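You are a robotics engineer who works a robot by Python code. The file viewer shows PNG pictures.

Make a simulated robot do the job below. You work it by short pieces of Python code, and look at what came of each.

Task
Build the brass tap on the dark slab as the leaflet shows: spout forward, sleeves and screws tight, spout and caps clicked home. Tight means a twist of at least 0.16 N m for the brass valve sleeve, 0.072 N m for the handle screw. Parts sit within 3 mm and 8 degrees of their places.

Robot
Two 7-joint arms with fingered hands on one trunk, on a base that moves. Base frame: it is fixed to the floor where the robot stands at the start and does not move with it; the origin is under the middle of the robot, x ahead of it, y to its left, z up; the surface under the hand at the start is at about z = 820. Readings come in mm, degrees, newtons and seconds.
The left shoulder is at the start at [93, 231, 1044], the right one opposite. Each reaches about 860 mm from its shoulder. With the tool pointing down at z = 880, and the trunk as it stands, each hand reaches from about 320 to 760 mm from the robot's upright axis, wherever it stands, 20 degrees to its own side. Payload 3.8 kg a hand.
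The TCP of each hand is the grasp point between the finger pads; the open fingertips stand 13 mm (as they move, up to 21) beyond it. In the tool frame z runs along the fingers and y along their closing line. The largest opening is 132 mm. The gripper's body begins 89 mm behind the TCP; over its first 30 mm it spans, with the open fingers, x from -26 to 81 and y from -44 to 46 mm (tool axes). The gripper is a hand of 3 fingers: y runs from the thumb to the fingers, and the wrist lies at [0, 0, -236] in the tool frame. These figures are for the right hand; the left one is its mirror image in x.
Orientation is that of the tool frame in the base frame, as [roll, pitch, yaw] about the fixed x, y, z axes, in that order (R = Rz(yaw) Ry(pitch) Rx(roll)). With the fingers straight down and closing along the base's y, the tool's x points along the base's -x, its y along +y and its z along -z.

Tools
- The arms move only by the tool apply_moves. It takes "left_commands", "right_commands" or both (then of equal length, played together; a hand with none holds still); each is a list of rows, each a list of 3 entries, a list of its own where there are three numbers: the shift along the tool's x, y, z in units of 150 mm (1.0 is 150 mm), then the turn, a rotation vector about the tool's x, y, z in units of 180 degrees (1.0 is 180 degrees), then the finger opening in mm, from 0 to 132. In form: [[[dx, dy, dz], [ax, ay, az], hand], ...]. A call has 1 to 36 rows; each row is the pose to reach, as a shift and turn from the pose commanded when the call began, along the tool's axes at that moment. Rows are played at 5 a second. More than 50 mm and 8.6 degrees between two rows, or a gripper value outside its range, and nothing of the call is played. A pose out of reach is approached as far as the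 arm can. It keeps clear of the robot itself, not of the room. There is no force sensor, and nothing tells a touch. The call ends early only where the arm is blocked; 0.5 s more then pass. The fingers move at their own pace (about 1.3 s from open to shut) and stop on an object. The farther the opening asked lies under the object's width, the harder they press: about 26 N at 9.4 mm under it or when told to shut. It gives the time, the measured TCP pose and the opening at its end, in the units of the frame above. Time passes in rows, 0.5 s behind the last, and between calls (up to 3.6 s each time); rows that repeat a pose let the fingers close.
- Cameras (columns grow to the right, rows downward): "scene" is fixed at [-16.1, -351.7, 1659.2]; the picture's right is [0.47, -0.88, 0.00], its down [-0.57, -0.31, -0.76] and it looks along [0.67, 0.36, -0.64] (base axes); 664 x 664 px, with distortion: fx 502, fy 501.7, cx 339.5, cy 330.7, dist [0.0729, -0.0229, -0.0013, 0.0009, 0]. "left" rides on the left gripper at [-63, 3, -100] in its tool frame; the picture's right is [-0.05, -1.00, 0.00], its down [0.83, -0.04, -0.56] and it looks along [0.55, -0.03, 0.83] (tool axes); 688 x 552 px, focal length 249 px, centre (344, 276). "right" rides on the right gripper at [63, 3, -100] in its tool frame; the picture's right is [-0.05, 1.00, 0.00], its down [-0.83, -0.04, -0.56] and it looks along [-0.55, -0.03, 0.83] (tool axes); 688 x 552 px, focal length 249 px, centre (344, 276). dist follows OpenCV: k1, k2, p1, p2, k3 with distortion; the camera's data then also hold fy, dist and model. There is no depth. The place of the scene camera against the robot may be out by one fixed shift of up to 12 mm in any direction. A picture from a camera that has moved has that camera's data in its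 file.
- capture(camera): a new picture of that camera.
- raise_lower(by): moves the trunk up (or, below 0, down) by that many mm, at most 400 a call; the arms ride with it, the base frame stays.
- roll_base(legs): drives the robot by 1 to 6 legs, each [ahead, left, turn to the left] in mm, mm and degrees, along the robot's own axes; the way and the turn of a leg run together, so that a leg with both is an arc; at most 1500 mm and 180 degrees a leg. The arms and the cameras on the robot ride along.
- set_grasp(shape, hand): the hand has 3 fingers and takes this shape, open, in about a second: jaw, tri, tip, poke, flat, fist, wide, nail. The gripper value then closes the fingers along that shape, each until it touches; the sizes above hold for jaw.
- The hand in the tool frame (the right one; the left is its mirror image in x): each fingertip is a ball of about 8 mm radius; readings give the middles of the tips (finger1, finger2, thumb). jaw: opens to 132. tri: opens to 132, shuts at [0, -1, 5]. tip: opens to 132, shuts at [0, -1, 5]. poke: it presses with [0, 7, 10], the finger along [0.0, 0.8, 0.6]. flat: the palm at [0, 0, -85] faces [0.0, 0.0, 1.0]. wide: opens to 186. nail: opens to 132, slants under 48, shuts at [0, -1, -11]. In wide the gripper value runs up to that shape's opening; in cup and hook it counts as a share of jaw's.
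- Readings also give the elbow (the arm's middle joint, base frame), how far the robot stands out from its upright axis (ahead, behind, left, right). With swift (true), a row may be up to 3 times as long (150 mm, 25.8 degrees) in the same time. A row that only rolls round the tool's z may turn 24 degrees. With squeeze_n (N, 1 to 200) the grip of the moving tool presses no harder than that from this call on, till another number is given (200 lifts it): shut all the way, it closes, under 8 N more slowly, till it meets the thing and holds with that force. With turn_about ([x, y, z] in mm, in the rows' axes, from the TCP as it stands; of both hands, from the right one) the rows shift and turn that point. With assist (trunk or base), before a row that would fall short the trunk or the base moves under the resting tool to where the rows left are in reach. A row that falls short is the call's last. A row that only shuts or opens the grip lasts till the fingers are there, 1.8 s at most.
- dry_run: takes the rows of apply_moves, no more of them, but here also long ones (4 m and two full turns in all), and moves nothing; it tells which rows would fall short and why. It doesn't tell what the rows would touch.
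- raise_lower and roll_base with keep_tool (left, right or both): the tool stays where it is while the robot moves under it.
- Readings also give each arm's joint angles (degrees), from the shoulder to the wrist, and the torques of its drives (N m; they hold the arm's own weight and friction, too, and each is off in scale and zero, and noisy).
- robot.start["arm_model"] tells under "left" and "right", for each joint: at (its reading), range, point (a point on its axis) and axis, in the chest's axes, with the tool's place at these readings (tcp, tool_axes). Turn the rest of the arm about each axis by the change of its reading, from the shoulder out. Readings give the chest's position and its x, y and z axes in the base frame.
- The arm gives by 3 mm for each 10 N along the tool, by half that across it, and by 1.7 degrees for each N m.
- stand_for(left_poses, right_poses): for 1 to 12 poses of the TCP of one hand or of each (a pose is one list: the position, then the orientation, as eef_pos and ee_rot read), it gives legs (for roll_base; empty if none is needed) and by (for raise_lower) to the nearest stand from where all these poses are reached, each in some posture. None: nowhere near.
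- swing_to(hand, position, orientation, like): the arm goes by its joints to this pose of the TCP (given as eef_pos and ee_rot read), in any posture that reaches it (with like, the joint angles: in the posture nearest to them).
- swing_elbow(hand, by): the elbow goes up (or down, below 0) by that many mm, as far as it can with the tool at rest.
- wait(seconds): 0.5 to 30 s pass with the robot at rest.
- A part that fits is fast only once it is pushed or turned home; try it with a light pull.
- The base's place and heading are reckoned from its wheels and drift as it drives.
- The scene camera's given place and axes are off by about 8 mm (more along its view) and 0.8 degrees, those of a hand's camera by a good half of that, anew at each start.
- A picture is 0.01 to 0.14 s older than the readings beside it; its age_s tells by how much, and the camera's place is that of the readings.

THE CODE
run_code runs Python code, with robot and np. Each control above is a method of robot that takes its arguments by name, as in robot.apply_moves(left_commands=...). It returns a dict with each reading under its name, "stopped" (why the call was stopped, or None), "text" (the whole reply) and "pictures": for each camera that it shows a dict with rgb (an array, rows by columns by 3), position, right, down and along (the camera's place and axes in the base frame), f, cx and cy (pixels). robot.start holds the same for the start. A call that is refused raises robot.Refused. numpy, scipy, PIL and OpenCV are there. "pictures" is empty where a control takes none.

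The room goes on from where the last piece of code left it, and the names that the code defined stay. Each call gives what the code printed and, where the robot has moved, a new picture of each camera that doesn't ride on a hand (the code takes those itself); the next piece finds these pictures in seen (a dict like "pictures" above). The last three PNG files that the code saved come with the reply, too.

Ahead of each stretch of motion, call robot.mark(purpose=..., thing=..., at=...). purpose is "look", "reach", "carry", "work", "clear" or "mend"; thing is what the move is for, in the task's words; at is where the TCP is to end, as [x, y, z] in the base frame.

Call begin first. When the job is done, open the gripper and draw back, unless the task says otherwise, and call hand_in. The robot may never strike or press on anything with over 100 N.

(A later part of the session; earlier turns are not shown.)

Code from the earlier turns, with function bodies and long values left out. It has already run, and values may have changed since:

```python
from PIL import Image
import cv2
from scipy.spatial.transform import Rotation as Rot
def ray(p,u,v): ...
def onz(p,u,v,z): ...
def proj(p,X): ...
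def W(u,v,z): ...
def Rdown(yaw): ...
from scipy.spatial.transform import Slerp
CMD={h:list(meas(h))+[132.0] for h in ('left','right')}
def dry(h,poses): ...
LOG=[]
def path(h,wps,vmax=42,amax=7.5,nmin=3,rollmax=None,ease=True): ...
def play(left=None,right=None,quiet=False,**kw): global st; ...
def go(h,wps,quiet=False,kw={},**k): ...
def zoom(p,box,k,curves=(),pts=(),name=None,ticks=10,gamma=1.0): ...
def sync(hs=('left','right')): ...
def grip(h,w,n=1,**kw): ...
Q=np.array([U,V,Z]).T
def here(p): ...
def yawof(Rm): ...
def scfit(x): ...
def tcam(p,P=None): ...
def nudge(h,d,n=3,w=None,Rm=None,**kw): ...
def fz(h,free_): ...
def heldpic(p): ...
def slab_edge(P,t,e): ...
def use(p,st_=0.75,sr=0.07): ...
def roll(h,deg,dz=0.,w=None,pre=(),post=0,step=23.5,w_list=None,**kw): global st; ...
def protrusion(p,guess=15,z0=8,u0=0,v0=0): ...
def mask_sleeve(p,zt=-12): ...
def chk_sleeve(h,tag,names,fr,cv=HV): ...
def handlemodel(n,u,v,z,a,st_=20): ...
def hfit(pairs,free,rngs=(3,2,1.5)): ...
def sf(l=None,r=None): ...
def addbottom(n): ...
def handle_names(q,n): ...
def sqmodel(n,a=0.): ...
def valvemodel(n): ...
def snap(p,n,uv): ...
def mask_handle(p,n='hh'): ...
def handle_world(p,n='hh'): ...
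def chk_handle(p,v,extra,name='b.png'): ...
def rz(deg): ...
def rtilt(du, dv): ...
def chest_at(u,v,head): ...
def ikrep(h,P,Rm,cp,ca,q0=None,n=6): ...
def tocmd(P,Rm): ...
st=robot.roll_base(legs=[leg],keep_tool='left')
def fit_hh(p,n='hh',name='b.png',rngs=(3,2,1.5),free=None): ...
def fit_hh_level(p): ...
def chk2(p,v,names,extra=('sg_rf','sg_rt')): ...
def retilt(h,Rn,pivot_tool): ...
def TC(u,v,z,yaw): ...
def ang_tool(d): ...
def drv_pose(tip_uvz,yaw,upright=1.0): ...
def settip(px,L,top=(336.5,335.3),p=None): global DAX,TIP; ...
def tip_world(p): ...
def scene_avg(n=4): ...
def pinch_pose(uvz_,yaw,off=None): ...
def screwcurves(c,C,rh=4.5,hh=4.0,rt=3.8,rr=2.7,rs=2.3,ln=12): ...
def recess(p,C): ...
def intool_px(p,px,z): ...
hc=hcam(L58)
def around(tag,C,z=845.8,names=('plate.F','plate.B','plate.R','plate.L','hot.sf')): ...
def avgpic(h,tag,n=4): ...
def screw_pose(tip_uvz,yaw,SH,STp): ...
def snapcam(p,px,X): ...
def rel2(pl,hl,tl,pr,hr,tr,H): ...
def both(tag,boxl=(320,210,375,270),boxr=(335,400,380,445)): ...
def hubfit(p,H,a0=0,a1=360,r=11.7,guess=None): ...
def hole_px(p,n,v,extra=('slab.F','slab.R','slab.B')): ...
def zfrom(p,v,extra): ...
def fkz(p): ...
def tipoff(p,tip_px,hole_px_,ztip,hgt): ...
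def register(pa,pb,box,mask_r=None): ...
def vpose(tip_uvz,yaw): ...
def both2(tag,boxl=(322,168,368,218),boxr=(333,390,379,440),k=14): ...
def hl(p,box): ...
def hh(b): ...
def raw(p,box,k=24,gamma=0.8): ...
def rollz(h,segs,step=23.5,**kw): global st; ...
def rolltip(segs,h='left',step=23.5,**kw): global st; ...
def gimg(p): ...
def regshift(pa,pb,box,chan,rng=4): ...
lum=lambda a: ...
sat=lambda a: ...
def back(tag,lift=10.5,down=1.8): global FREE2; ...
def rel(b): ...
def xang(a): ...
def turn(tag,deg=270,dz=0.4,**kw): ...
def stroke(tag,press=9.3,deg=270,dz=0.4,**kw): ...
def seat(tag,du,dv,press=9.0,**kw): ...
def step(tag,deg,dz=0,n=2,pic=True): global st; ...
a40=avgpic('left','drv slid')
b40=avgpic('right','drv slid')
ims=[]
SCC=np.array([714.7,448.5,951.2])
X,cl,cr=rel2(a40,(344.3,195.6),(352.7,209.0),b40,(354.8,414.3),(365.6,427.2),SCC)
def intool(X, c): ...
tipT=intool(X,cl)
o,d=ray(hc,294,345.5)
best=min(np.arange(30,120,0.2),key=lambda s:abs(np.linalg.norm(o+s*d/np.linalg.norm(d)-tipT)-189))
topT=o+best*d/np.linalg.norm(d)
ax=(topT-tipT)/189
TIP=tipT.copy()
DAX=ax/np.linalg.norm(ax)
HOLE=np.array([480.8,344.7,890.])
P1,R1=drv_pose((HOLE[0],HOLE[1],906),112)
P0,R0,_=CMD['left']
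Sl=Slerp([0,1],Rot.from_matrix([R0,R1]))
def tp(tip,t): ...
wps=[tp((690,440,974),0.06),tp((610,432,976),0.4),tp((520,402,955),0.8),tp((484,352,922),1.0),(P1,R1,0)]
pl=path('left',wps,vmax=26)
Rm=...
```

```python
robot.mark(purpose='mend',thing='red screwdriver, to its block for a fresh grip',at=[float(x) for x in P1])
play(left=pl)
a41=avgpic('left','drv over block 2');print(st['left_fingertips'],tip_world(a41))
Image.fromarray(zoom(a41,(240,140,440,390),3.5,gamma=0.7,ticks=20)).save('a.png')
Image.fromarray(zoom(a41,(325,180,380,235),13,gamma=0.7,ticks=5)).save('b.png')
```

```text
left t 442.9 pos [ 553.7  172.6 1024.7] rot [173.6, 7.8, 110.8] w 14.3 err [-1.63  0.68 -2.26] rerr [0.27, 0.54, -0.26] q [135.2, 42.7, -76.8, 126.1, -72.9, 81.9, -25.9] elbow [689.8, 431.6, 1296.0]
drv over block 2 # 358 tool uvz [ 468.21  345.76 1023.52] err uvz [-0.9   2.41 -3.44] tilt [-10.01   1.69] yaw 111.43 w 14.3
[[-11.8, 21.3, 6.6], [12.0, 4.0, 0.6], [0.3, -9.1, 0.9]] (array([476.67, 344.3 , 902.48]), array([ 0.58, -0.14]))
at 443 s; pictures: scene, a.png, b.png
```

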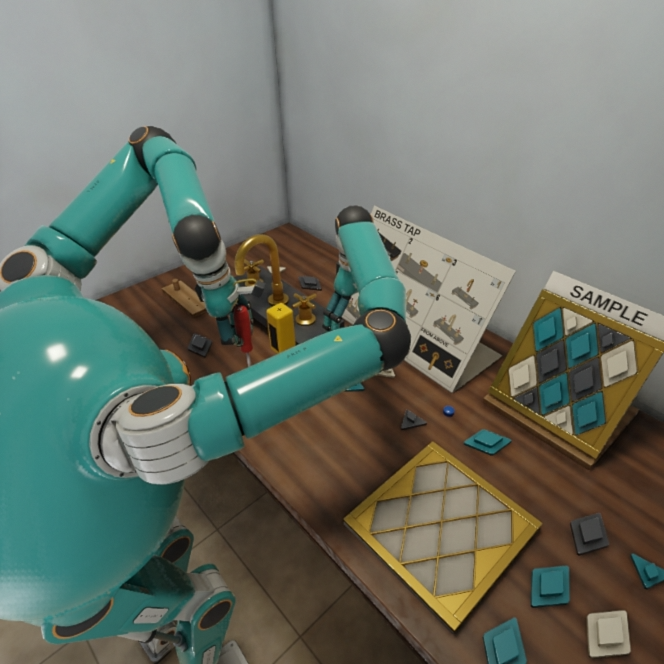

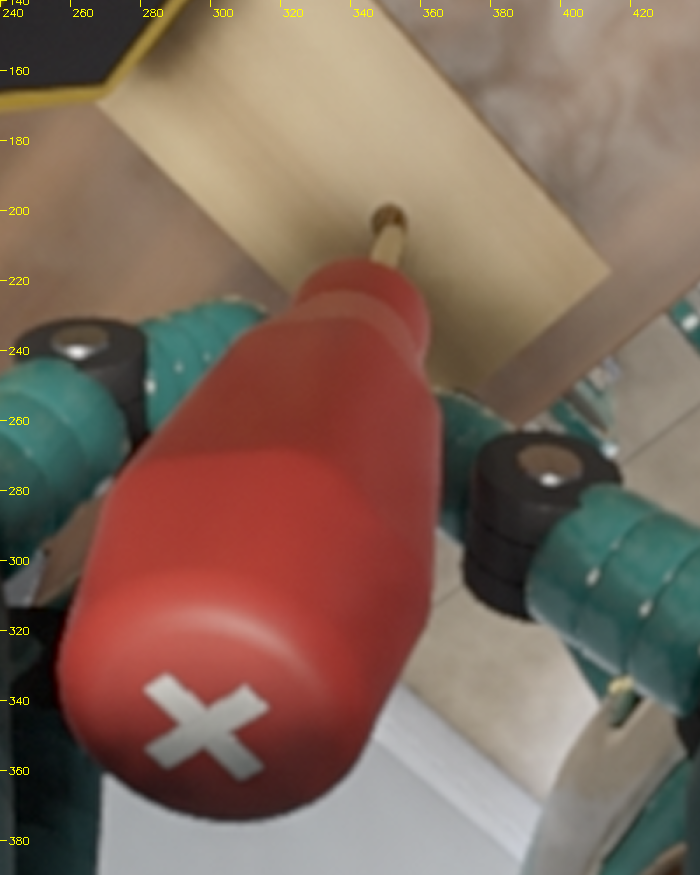

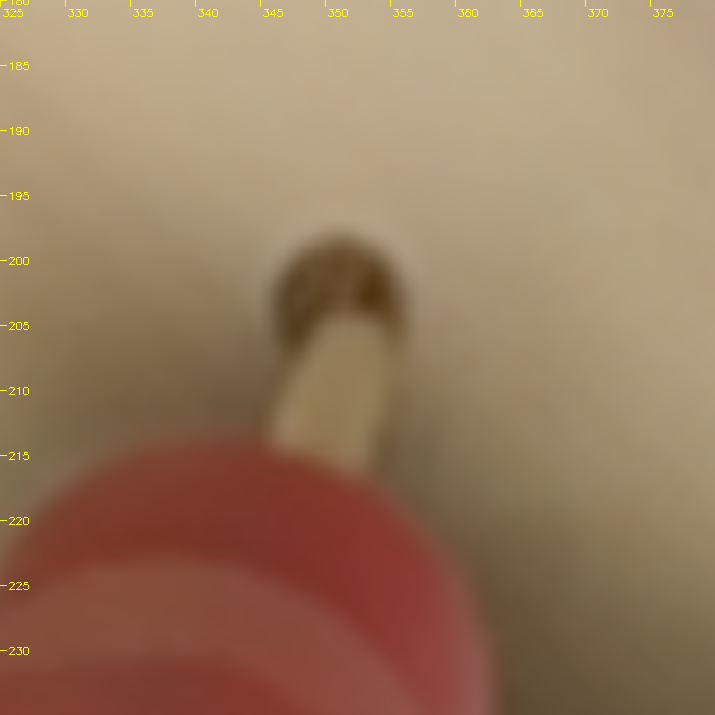

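```python
TIP=onz(hc,351.9,206.0,121.5)
o,d=ray(hc,299,347.5);d=d/np.linalg.norm(d)
best=min(np.arange(30,120,0.2),key=lambda s:abs(np.linalg.norm(o+s*d-TIP)-189));DAX=(o+best*d-TIP)/189;print(TIP,o+best*d)
tw,tl=tip_world(a41);hole=onz(tcam(a41),351.0,203.3,890);print(tw,tl,hole,tw-hole)
e=tw-hole
robot.mark(purpose='mend',thing='red screwdriver into its block',at=[float(x) for x in CMD['left'][0]+W(-e[0],-e[1],-76)])
nudge('left',(-e[0]*0.8,-e[1]*0.8,-22),n=7)
FREE3=np.array(st['left_joint torques'])
a42=avgpic('left','drv entering block 2');print(st['left_fingertips'],tip_world(a42))
Image.fromarray(zoom(a42,(240,140,440,390),3.5,gamma=0.7,ticks=20)).save('a.png')
Image.fromarray(zoom(a42,(325,180,380,235),13,gamma=0.7,ticks=5)).save('b.png')
```

```text
[  7.66  -7.32 121.5 ] [-16.48  12.92 -64.81]
[478.93 343.16 902.06] [-0.53  0.17] [480.51 344.1  890.  ] [-1.57 -0.94 12.06]
left t 444.8 pos [ 557.1  171.3 1009. ] rot [173.5, 8.1, 111.0] w 15.8 err [ 0.34 -0.91  4.04] rerr [0.03, 0.34, -0.05] q [133.4, 42.3, -78.3, 127.4, -76.0, 80.7, -24.7] elbow [695.1, 428.9, 1285.3]
drv entering block 2 # 359 tool uvz [ 470.7   346.8  1006.68] err uvz [0.33 2.7  1.72] tilt [-10.13   1.94] yaw 111.49 w 15.8
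[[-12.3, 19.7, 5.7], [11.3, 5.6, 2.3], [0.5, -10.7, 0.8]] (array([481.67, 343.64, 885.25]), array([-0.65,  0.43]))
at 445 s; pictures: scene, a.png, b.png
```

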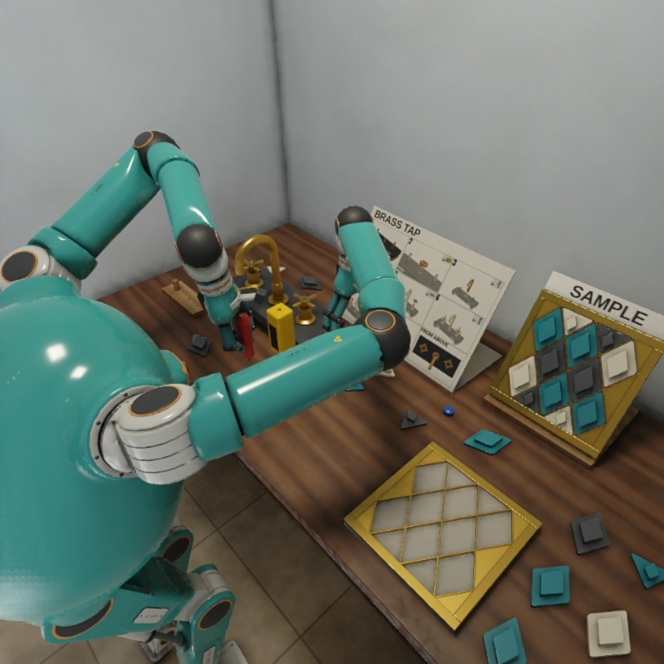

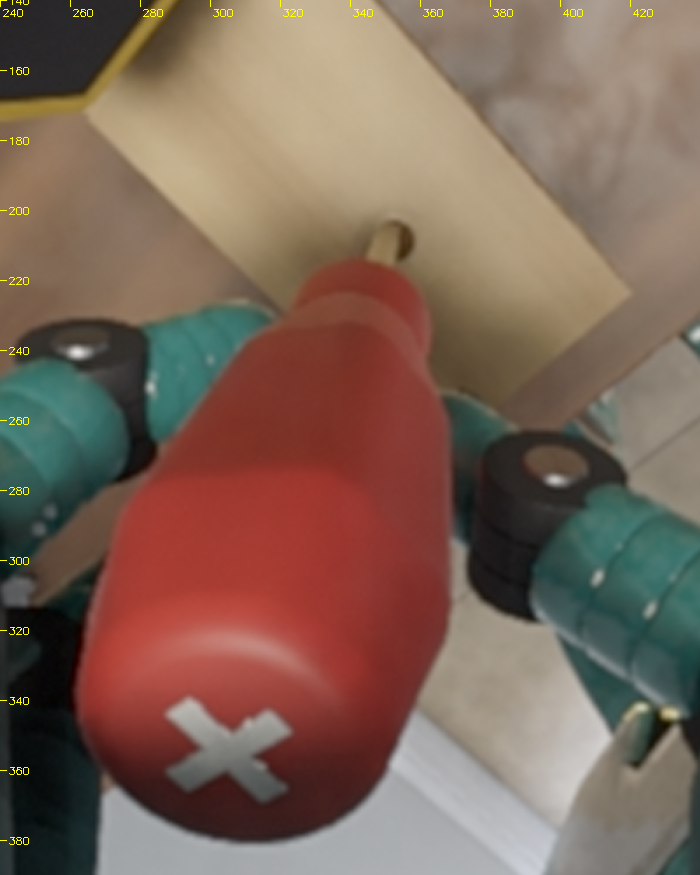

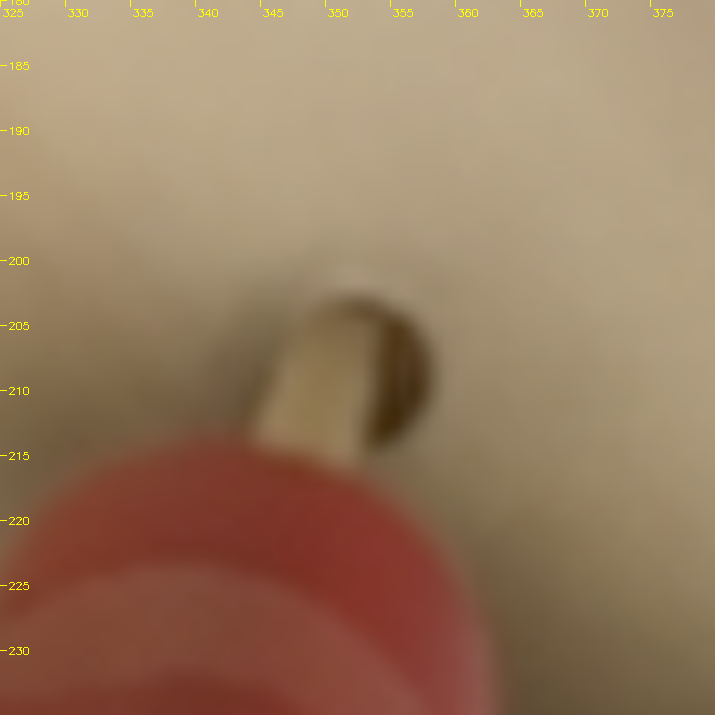

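```python
c=tcam(a42);hole=onz(c,352.6,208.6,890);tipw=onz(c,350.4,206.6,890);print(hole,tipw,st['left_joint torques'])
e=tipw-hole
P,Rm,w=CMD['left']
f=[0.4,0.8,1,1,1,1,1,1];z=[-1,-1.5,-1,2,6,11,15,17]
play(left=[(P+W(-e[0]*a,-e[1]*a,-b),Rm,w) for a,b in zip(f,z)])
a43=avgpic('left','drv entering block 2b');print(st['left_fingertips'],tip_world(a43),st['left_joint torques'])
Image.fromarray(zoom(a43,(240,140,440,390),3.5,gamma=0.7,ticks=20)).save('a.png')
Image.fromarray(zoom(a43,(325,180,380,235),13,gamma=0.7,ticks=5)).save('b.png')
```

```text
[479.91 344.   890.  ] [482.58 344.18 890.  ] [7.05, 1.41, 2.51, -1.2, 0.05, 0.05, 0.05]
left t 446.8 pos [551.9 171.6 998.6] rot [172.9, 8.9, 111.0] w 15.9 err [-2.28 -1.31 10.64] rerr [-0.51, -0.5, 0.04] q [134.0, 41.4, -79.8, 128.6, -77.9, 79.2, -22.6] elbow [696.4, 427.4, 1286.1]
drv entering block 2b # 360 tool uvz [468.59 345.29 998.77] err uvz [ 0.91  1.37 10.81] tilt [-11.14   2.17] yaw 111.54 w 15.9
[[-11.6, 19.8, 4.1], [11.7, 0.9, -0.7], [-0.2, -5.4, -0.7]] (array([481.71, 341.61, 877.57]), array([-1.65,  0.69])) [3.57, -0.67, -1.07, 1.09, 0.95, -0.38, 0.11]
at 447 s; pictures: scene, a.png, b.png
```

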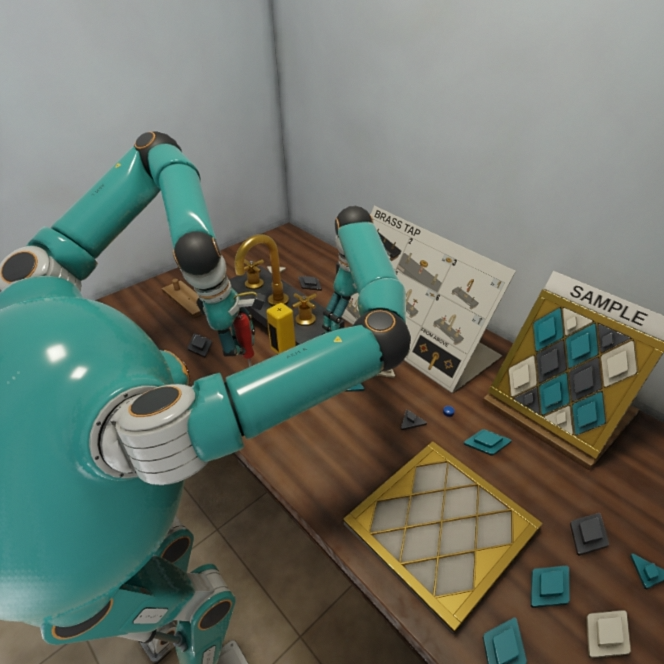

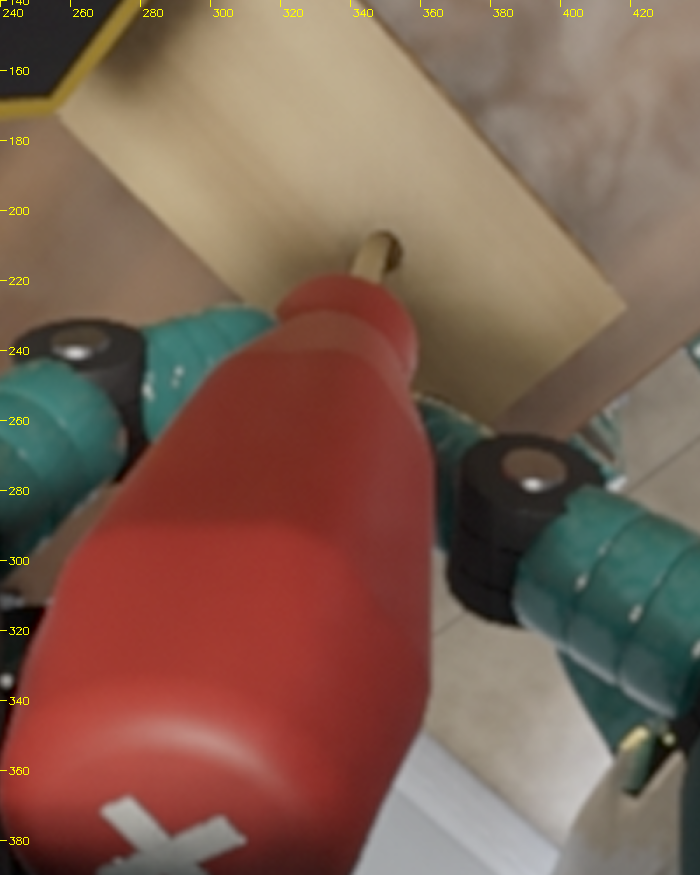

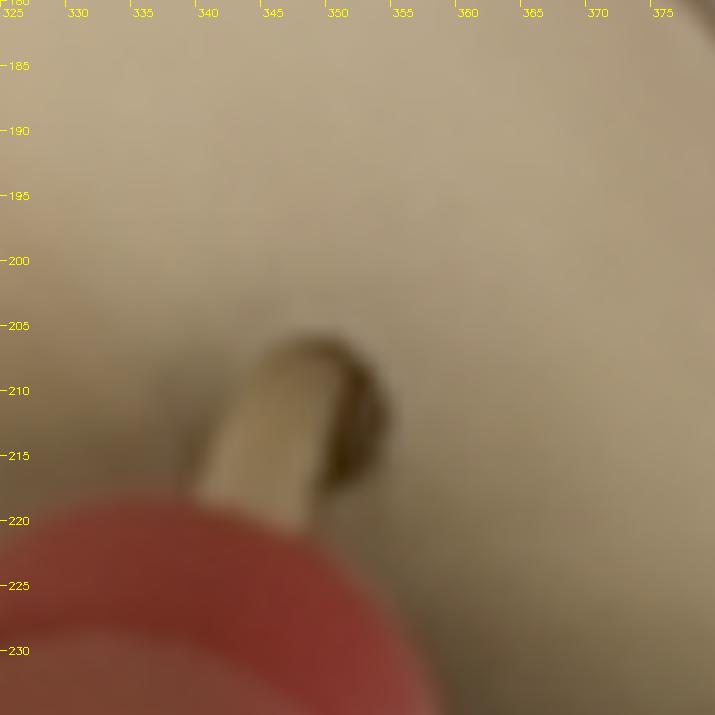

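```python
nudge('left',(0,0,17),n=7)
a44=avgpic('left','drv off edge');print(st['left_fingertips'],st['left_joint torques'])
Image.fromarray(zoom(a44,(220,160,440,440),3.2,gamma=0.7,ticks=20)).save('a.png')
Image.fromarray(zoom(a44,(325,180,380,235),13,gamma=0.7,ticks=5)).save('b.png')
sc=scene_avg();Image.fromarray(zoom(sc,(190,270,290,380),8,gamma=0.7,ticks=20)).save('c.png')
```

```text
left t 448.5 pos [ 555.3  171.7 1004.2] rot [173.5, 7.9, 111.0] w 11.7 err [ 1.12 -1.21 -0.76] rerr [0.21, 0.41, -0.05] q [134.1, 41.9, -78.9, 127.7, -75.9, 80.1, -24.2] elbow [697.5, 425.5, 1288.4]
drv off edge # 361 tool uvz [ 468.96  346.17 1003.44] err uvz [ 1.27  2.25 -1.52] tilt [-10.11   1.74] yaw 111.43 w 11.7
[[-12.2, 20.6, 6.5], [11.7, 1.2, 0.1], [1.1, -5.9, -0.4]] [9.29, 2.38, 4.69, -2.45, -0.02, 0.07, 0.05]
at 449 s; pictures: scene, a.png, b.png, c.png
```

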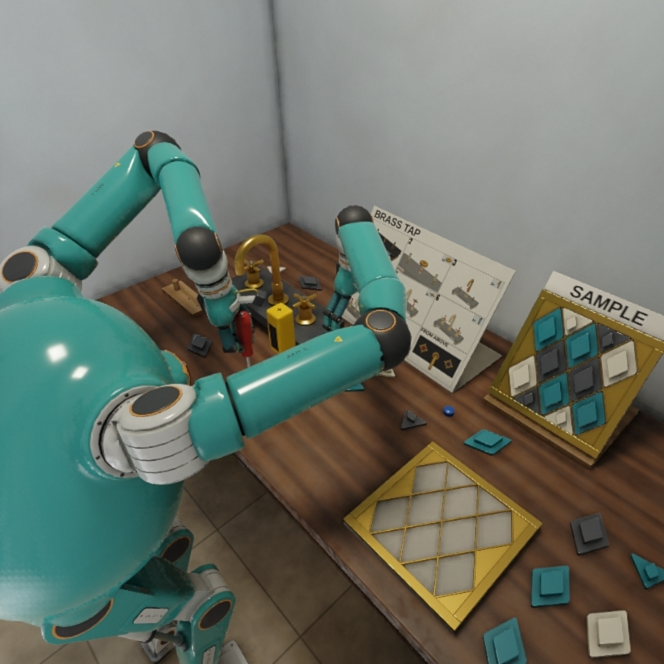

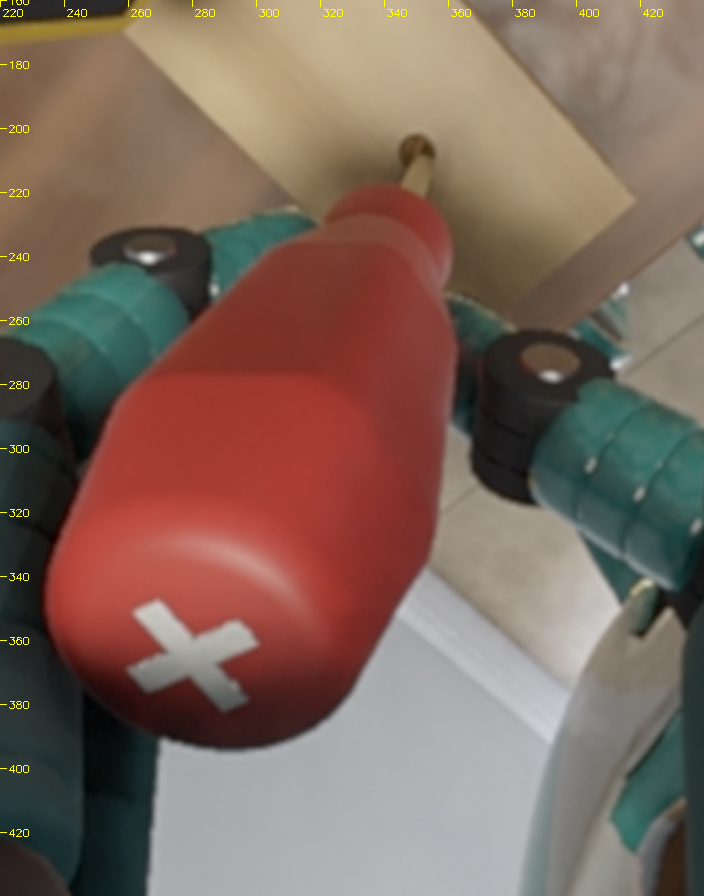

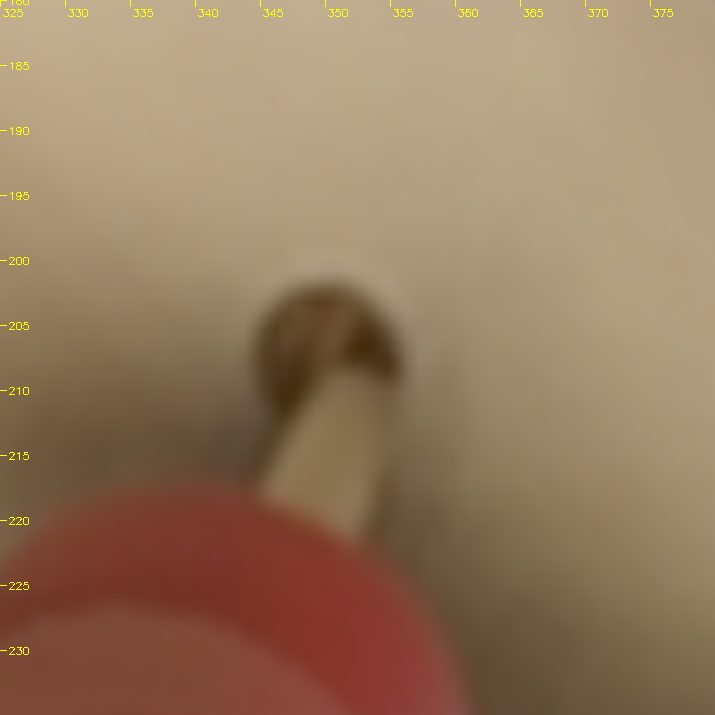

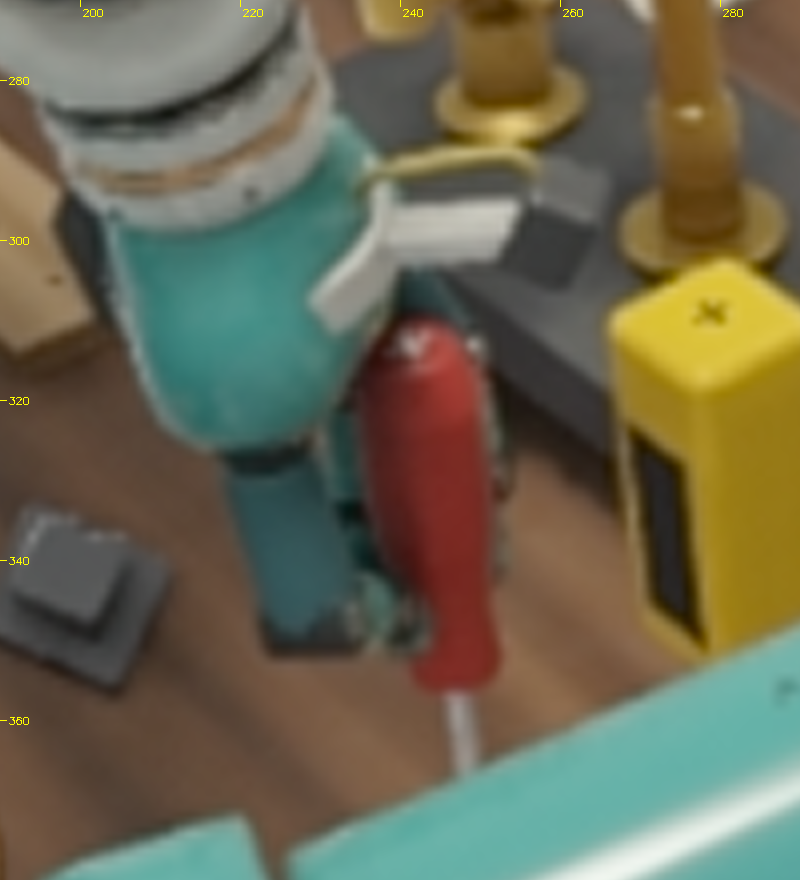

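```python
def span(ends,s,axis):
    c=np.mean(ends,0);o,d=ray(hc,*c);d=d/np.linalg.norm(d);C=o+s*d;pts=[]
    for e in ends:
        o2,d2=ray(hc,*e);t=((C-o2)@axis)/(d2@axis);pts.append(o2+t*d2)
    return (np.linalg.norm(pts[0]-pts[1])+np.linalg.norm(pts[2]-pts[3]))/2,C
e41=np.array([(284.6,334.6),(312,360.9),(313.7,338.6),(283.7,356.6)]);e44=np.array([(266.3,349.4),(294.4,380.6),(298.1,357.5),(263.1,372.8)])
s41=np.linalg.norm(np.array([-16.48,12.92,-64.81])-np.array(hc['position']));L41,_=span(e41,s41,DAX);print('span',L41,s41)
axn=DAX.copy()
for it in range(4):
    s=min(np.arange(30,100,0.1),key=lambda s:abs(span(e44,s,axn)[0]-L41));top=span(e44,s,axn)[1]
    o,d=ray(hc,352,210.2);d=d/np.linalg.norm(d);s2=min(np.arange(150,300,0.1),key=lambda s:abs(np.linalg.norm(o+s*d-top)-189));tip=o+s2*d;axn=(top-tip)/189
print(top,tip,axn)
TIP=tip;DAX=axn
tw,tl=tip_world(a44);hole=onz(tcam(a44),350.1,207.4,890);print(tw,tl,hole,tw-hole)
```

```text
span 10.305452415447279 65.60303044020725
[-18.02  16.04 -71.21] [  9.19  -7.33 114.38] [-0.14  0.12 -0.98]
[477.67 344.82 888.8 ] [0.7  0.14] [480.72 344.08 890.  ] [-3.05  0.74 -1.2 ]
at 449 s; pictures: none, as the robot has not moved
```

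```python
nudge('left',(2.3,-0.5,0.5),n=5)
a45=avgpic('left','drv centred');print(st['left_fingertips'],st['left_joint torques'])
Image.fromarray(zoom(a45,(325,180,380,235),13,gamma=0.7,ticks=5)).save('b.png')
```

```text
left t 449.6 pos [ 554.9  170.6 1003.9] rot [173.5, 7.9, 111.0] w 11.7 err [-1.29 -1.09 -1.56] rerr [0.21, 0.41, -0.05] q [134.0, 41.8, -79.0, 127.2, -75.9, 80.1, -24.5] elbow [692.8, 425.6, 1289.2]
drv centred # 362 tool uvz [ 471.2   344.84 1003.62] err uvz [ 1.22  1.43 -1.84] tilt [-9.93  1.72] yaw 111.56 w 11.7
[[-12.2, 20.6, 6.5], [11.7, 1.2, 0.1], [1.1, -5.9, -0.4]] [8.83, 2.57, 4.73, -2.44, -0.13, 0.09, 0.0]
at 450 s; pictures: scene, b.png
```

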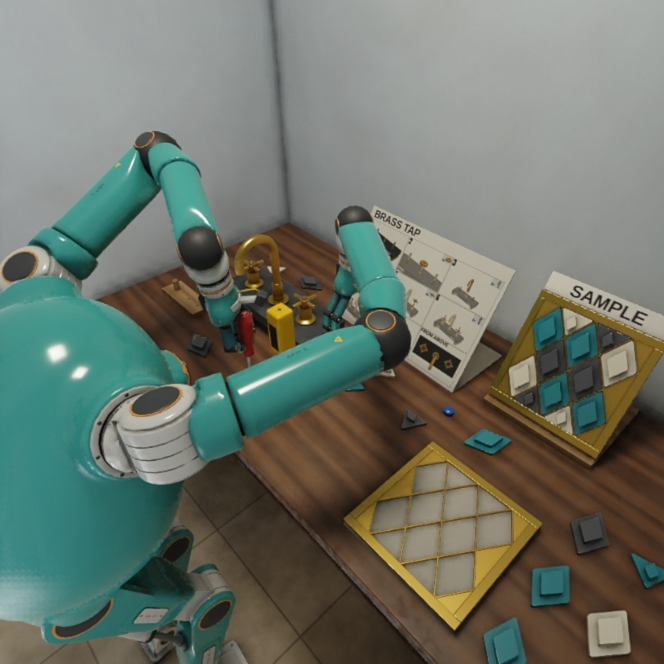

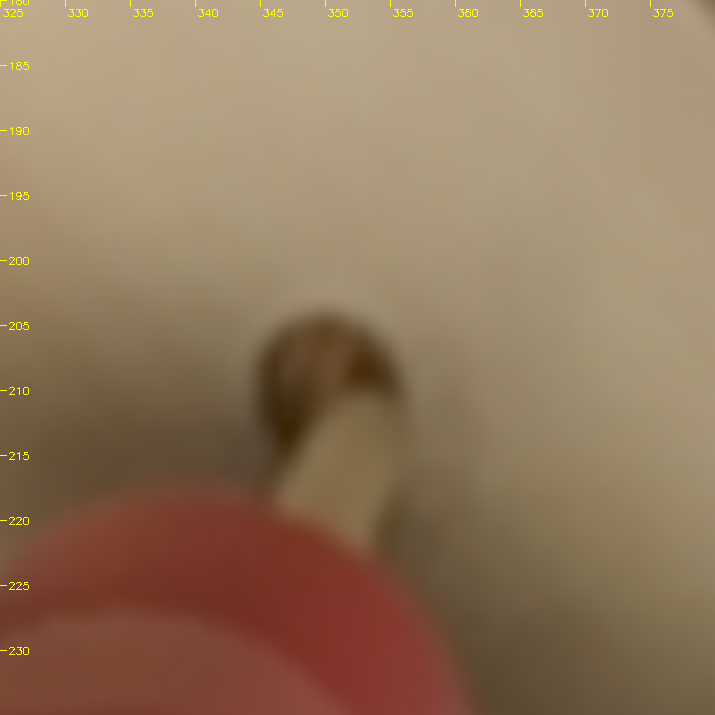

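```python
nudge('left',(0.8,-0.2,4.0),n=5)
a46=avgpic('left','drv free');print(st['left_fingertips'],st['left_joint torques'])
Image.fromarray(zoom(a46,(220,160,440,440),3.2,gamma=0.7,ticks=20)).save('a.png')
Image.fromarray(zoom(a46,(325,180,380,235),13,gamma=0.7,ticks=5)).save('b.png')
```

```text
left t 450.8 pos [ 556.2  172.2 1007.9] rot [173.6, 7.9, 110.9] w 11.7 err [-0.68  0.96 -1.56] rerr [0.18, 0.51, -0.16] q [134.1, 42.1, -78.7, 127.0, -75.4, 80.4, -25.0] elbow [693.6, 427.7, 1290.1]
drv free # 363 tool uvz [ 471.79  345.23 1005.58] err uvz [ 1.    2.01 -3.88] tilt [-10.02   1.74] yaw 111.42 w 11.7
[[-12.2, 20.6, 6.5], [11.7, 1.2, 0.1], [1.1, -5.9, -0.4]] [9.09, 3.16, 4.67, -2.47, -0.11, 0.13, -0.01]
at 451 s; pictures: scene, a.png, b.png
```

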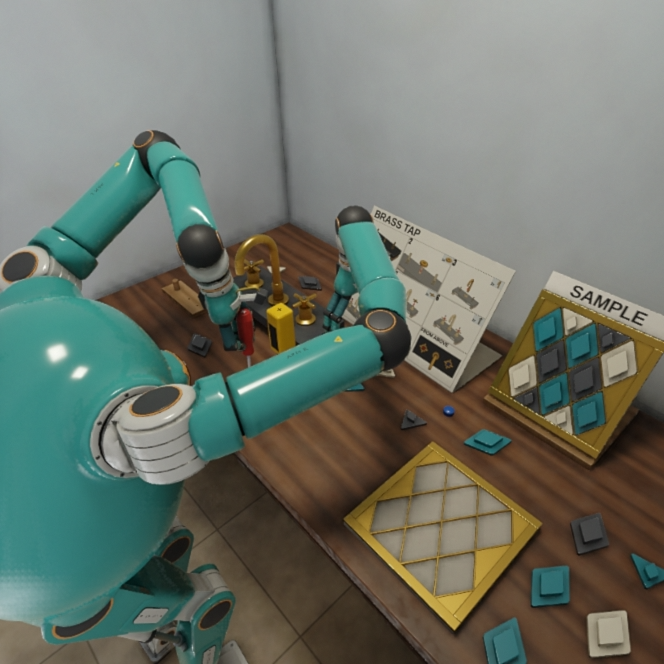

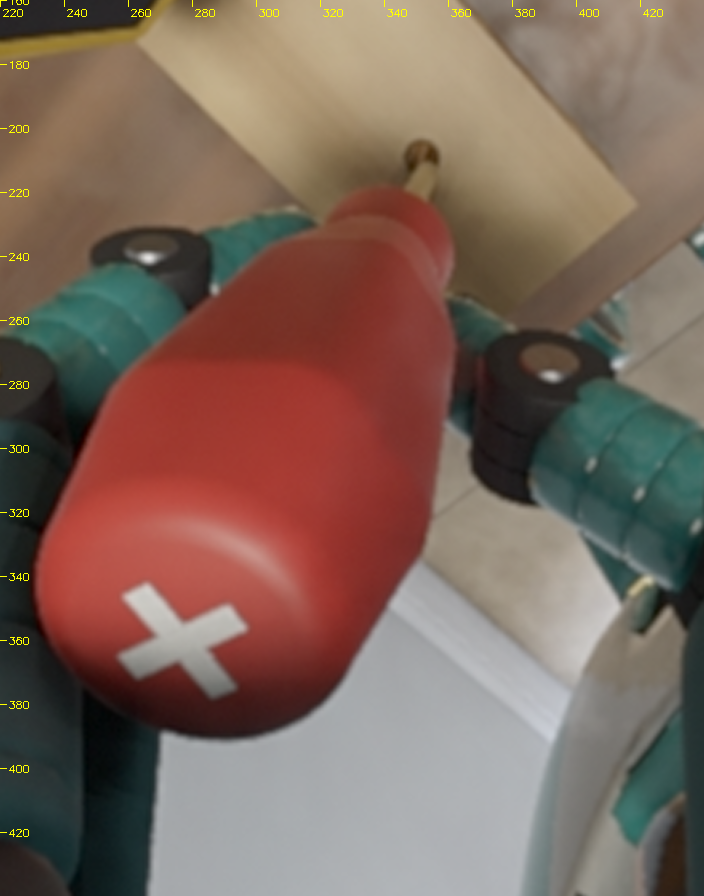

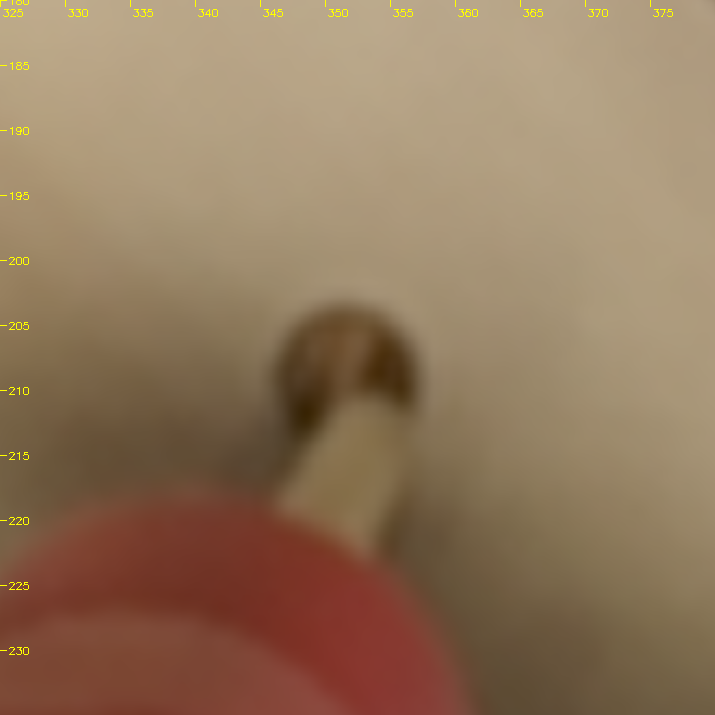

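```python
c=tcam(a46);hole=onz(c,351.7,208.7,890);tipw=onz(c,353.2,212.5,892);e=tipw-hole;print(hole,tipw,e)
FREE3=np.array(st['left_joint torques'])
P,Rm,w=CMD['left']
f=[0.4,0.85,1,1,1,1,1,1];z=[0,0,0.5,2,4.5,7.5,10,11]
play(left=[(P+W(-e[0]*a,-e[1]*a,-b),Rm,w) for a,b in zip(f,z)])
a47=avgpic('left','drv entering block 3');print(st['left_fingertips'],fz('left',FREE3))
Image.fromarray(zoom(a47,(220,160,440,440),3.2,gamma=0.7,ticks=20)).save('a.png')
Image.fromarray(zoom(a47,(325,180,380,235),13,gamma=0.7,ticks=5)).save('b.png')
```

```text
[481.38 343.3  890.  ] [478.19 344.35 892.  ] [-3.19  1.04  2.  ]
left t 452.9 pos [557.3 169.1 995.9] rot [173.6, 7.9, 111.0] w 11.6 err [-2.26 -0.12 -2.56] rerr [0.18, 0.51, -0.06] q [132.9, 41.5, -79.7, 127.1, -77.3, 79.8, -24.6] elbow [699.7, 425.1, 1281.5]
drv entering block 3 # 364 tool uvz [473.97 344.74 996.55] err uvz [-0.01  2.57 -1.91] tilt [-9.9   1.72] yaw 111.43 w 11.6
[[-11.6, 19.1, 5.7], [11.7, 1.2, 0.1], [1.1, -5.9, -0.4]] -0.2539581764107546
at 453 s; pictures: scene, a.png, b.png
```

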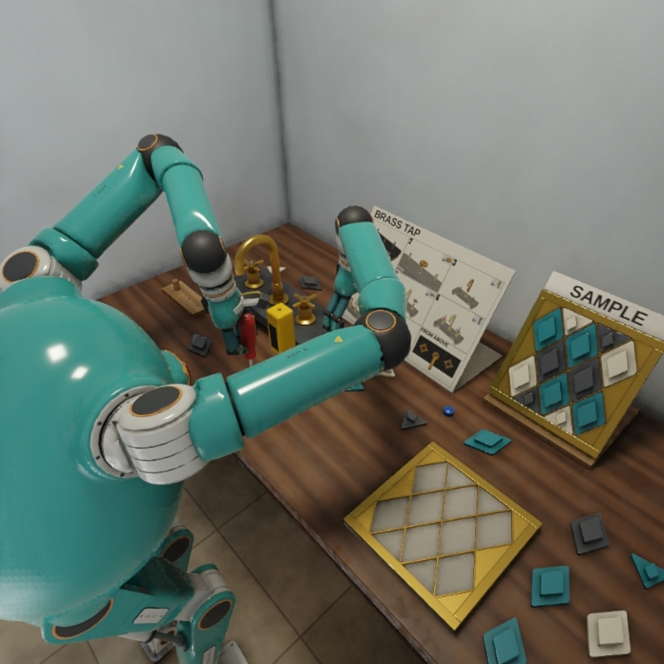

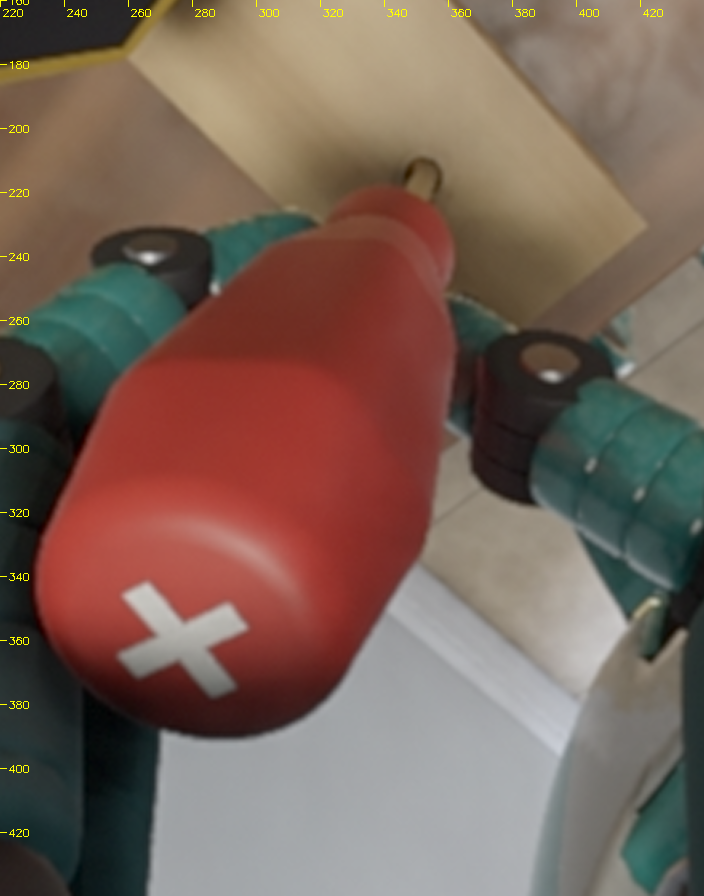

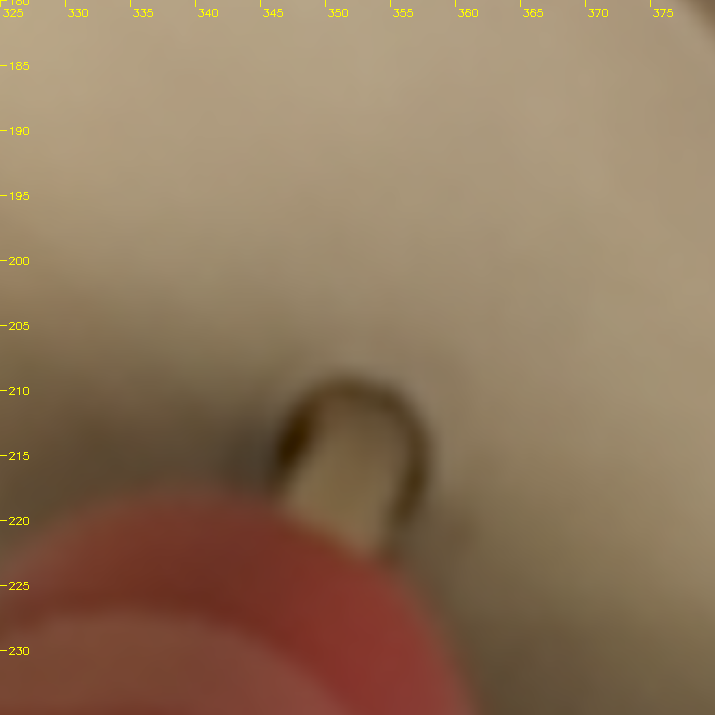

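```python
P,Rm,w=CMD['left']
go('left',[(P+W(-1.6,0,-55),Rm,w)],vmax=8)
a48=avgpic('left','drv in block 2');print(st['left_fingertips'],fz('left',FREE3))
Image.fromarray(zoom(a48,(220,160,440,440),3.2,gamma=0.7,ticks=20)).save('a.png')
```

```text
left t 454.9 pos [556.9 170.  943.3] rot [173.5, 7.9, 110.9] w 11.6 err [-1.15  0.26 -0.16] rerr [0.22, 0.41, -0.15] q [128.6, 38.5, -85.3, 129.4, -86.1, 76.1, -20.3] elbow [705.3, 411.3, 1252.9]
drv in block 2 # 365 tool uvz [473.08 345.31 942.72] err uvz [ 0.7   3.14 -0.73] tilt [-10.     1.81] yaw 111.5 w 11.6
[[-11.6, 19.1, 5.7], [11.7, 1.2, 0.1], [1.1, -5.9, -0.4]] 0.45848204091722394
at 455 s; pictures: scene, a.png
```

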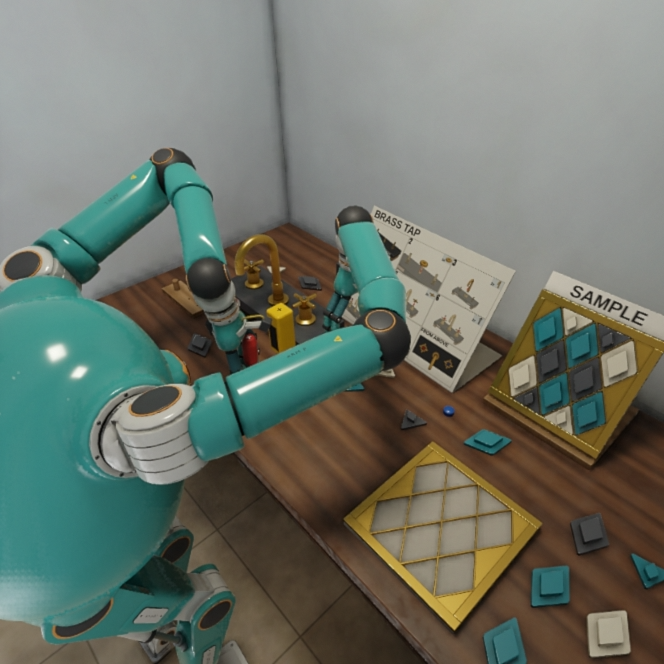

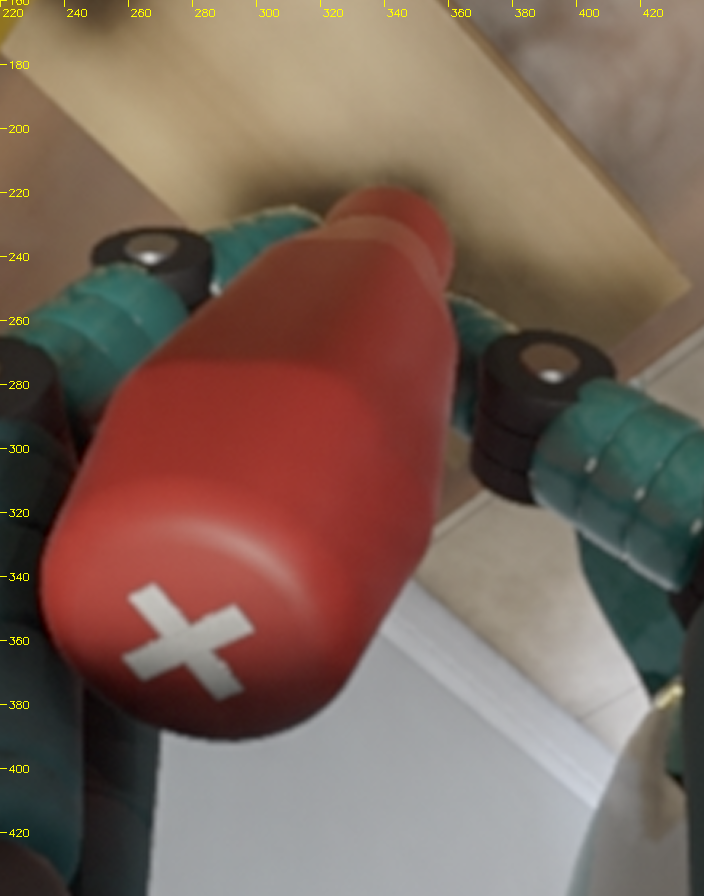

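```python
robot.mark(purpose='mend',thing='red screwdriver, fresh grip',at=[float(x) for x in TC(481,344.2,976,122)[0]])
grip('left',50)
a49=avgpic('left','drv stood',2);print(st['left_fingertips'])
Image.fromarray(zoom(a49,(200,160,480,460),3,gamma=0.7,ticks=20)).save('a.png')
```

```text
left t 456.2 pos [556.9 170.  943.2] rot [173.6, 7.9, 111.0] w 50.3 err [-1.15  0.26 -0.26] rerr [0.18, 0.51, -0.06] q [128.6, 38.5, -85.2, 129.4, -86.1, 76.1, -20.3] elbow [706.6, 410.8, 1257.0]
drv stood # 366 tool uvz [473.08 345.28 942.72] err uvz [ 0.7   3.11 -0.74] tilt [-9.96  1.84] yaw 111.52 w 50.3
[[-11.6, 33.6, 4.9], [11.6, 32.2, 4.6], [0.2, -34.3, 4.4]]
at 456 s; pictures: scene, a.png
```

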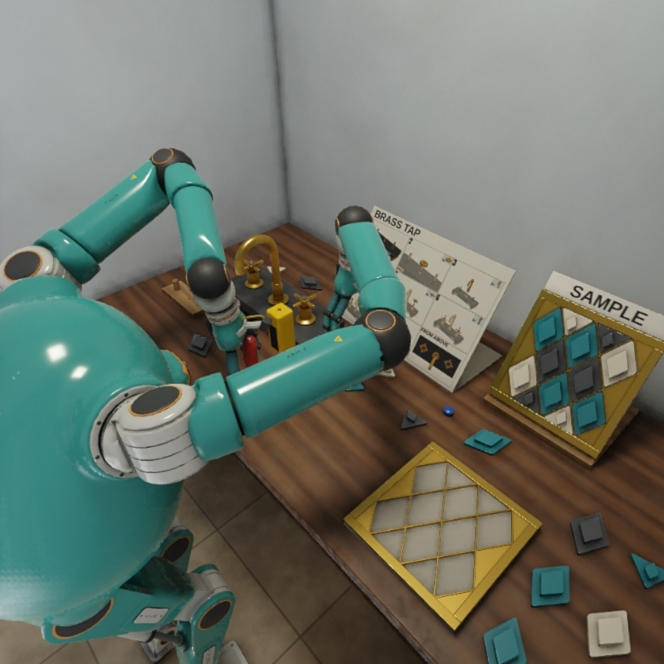

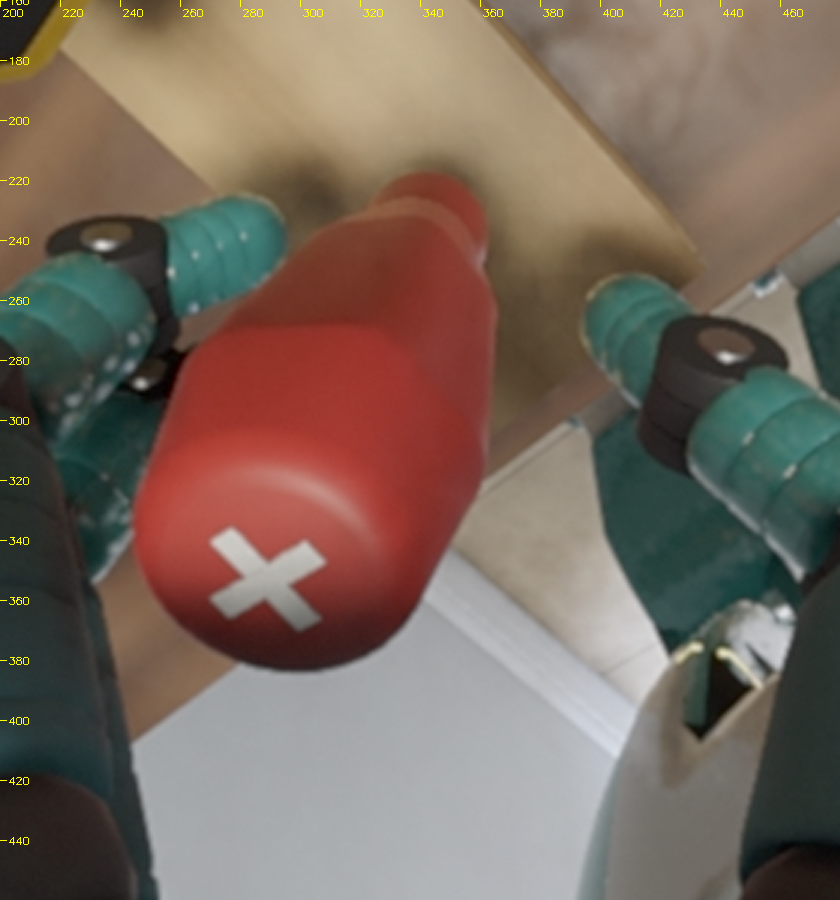

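```python
c=tcam(a49);top=onz(c,289.5,353,1016);print('top',top)
HOLE=np.array([481.0,343.7,890.])
lean=(top-HOLE)[:2];lean_u=lean/np.linalg.norm(lean);print('lean',lean,np.degrees(np.linalg.norm(lean)/126))
tipxy=HOLE[:2]-1.2*lean_u
# command offset measured here: true-cmd
T,_=here(a49);off=T-Q.T@CMD['left'][0];print(off)
Rg3=tocmd(W(0,0,0),Rdown(122))[1];Pg3=W(tipxy[0]-1.0,tipxy[1]-2.9,976)
go('left',[(Pg3,Rg3,50)],vmax=7,amax=3)
a50=avgpic('left','around drv 3',2);print(st['left_fingertips'])
Image.fromarray(zoom(a50,(220,150,470,400),3.5,gamma=0.7,ticks=20)).save('a.png');print(xang(a50))
```

```text
top [ 484.81  341.19 1016.  ]
lean [ 3.81 -2.51] 2.0755920177460943
[ 0.7   3.11 -0.74]
left t 457.8 pos [562.2 166.4 976.8] rot [-179.6, -0.3, 121.3] w 49.5 err [-1.87 -0.51  0.8 ] rerr [0.05, 0.5, -0.19] q [127.8, 40.8, -81.0, 119.8, -71.2, 79.4, -23.9] elbow [706.8, 423.3, 1253.3]
around drv 3 # 367 tool uvz [477.31 344.1  975.07] err uvz [-1.69  2.64 -0.93] tilt [0.52 0.15] yaw 121.8 w 49.5
[[-11.6, 33.6, 4.9], [11.6, 32.2, 4.6], [0.2, -34.3, 4.4]]
(14.0, (354.9, 347.0))
at 458 s; pictures: scene, a.png
```

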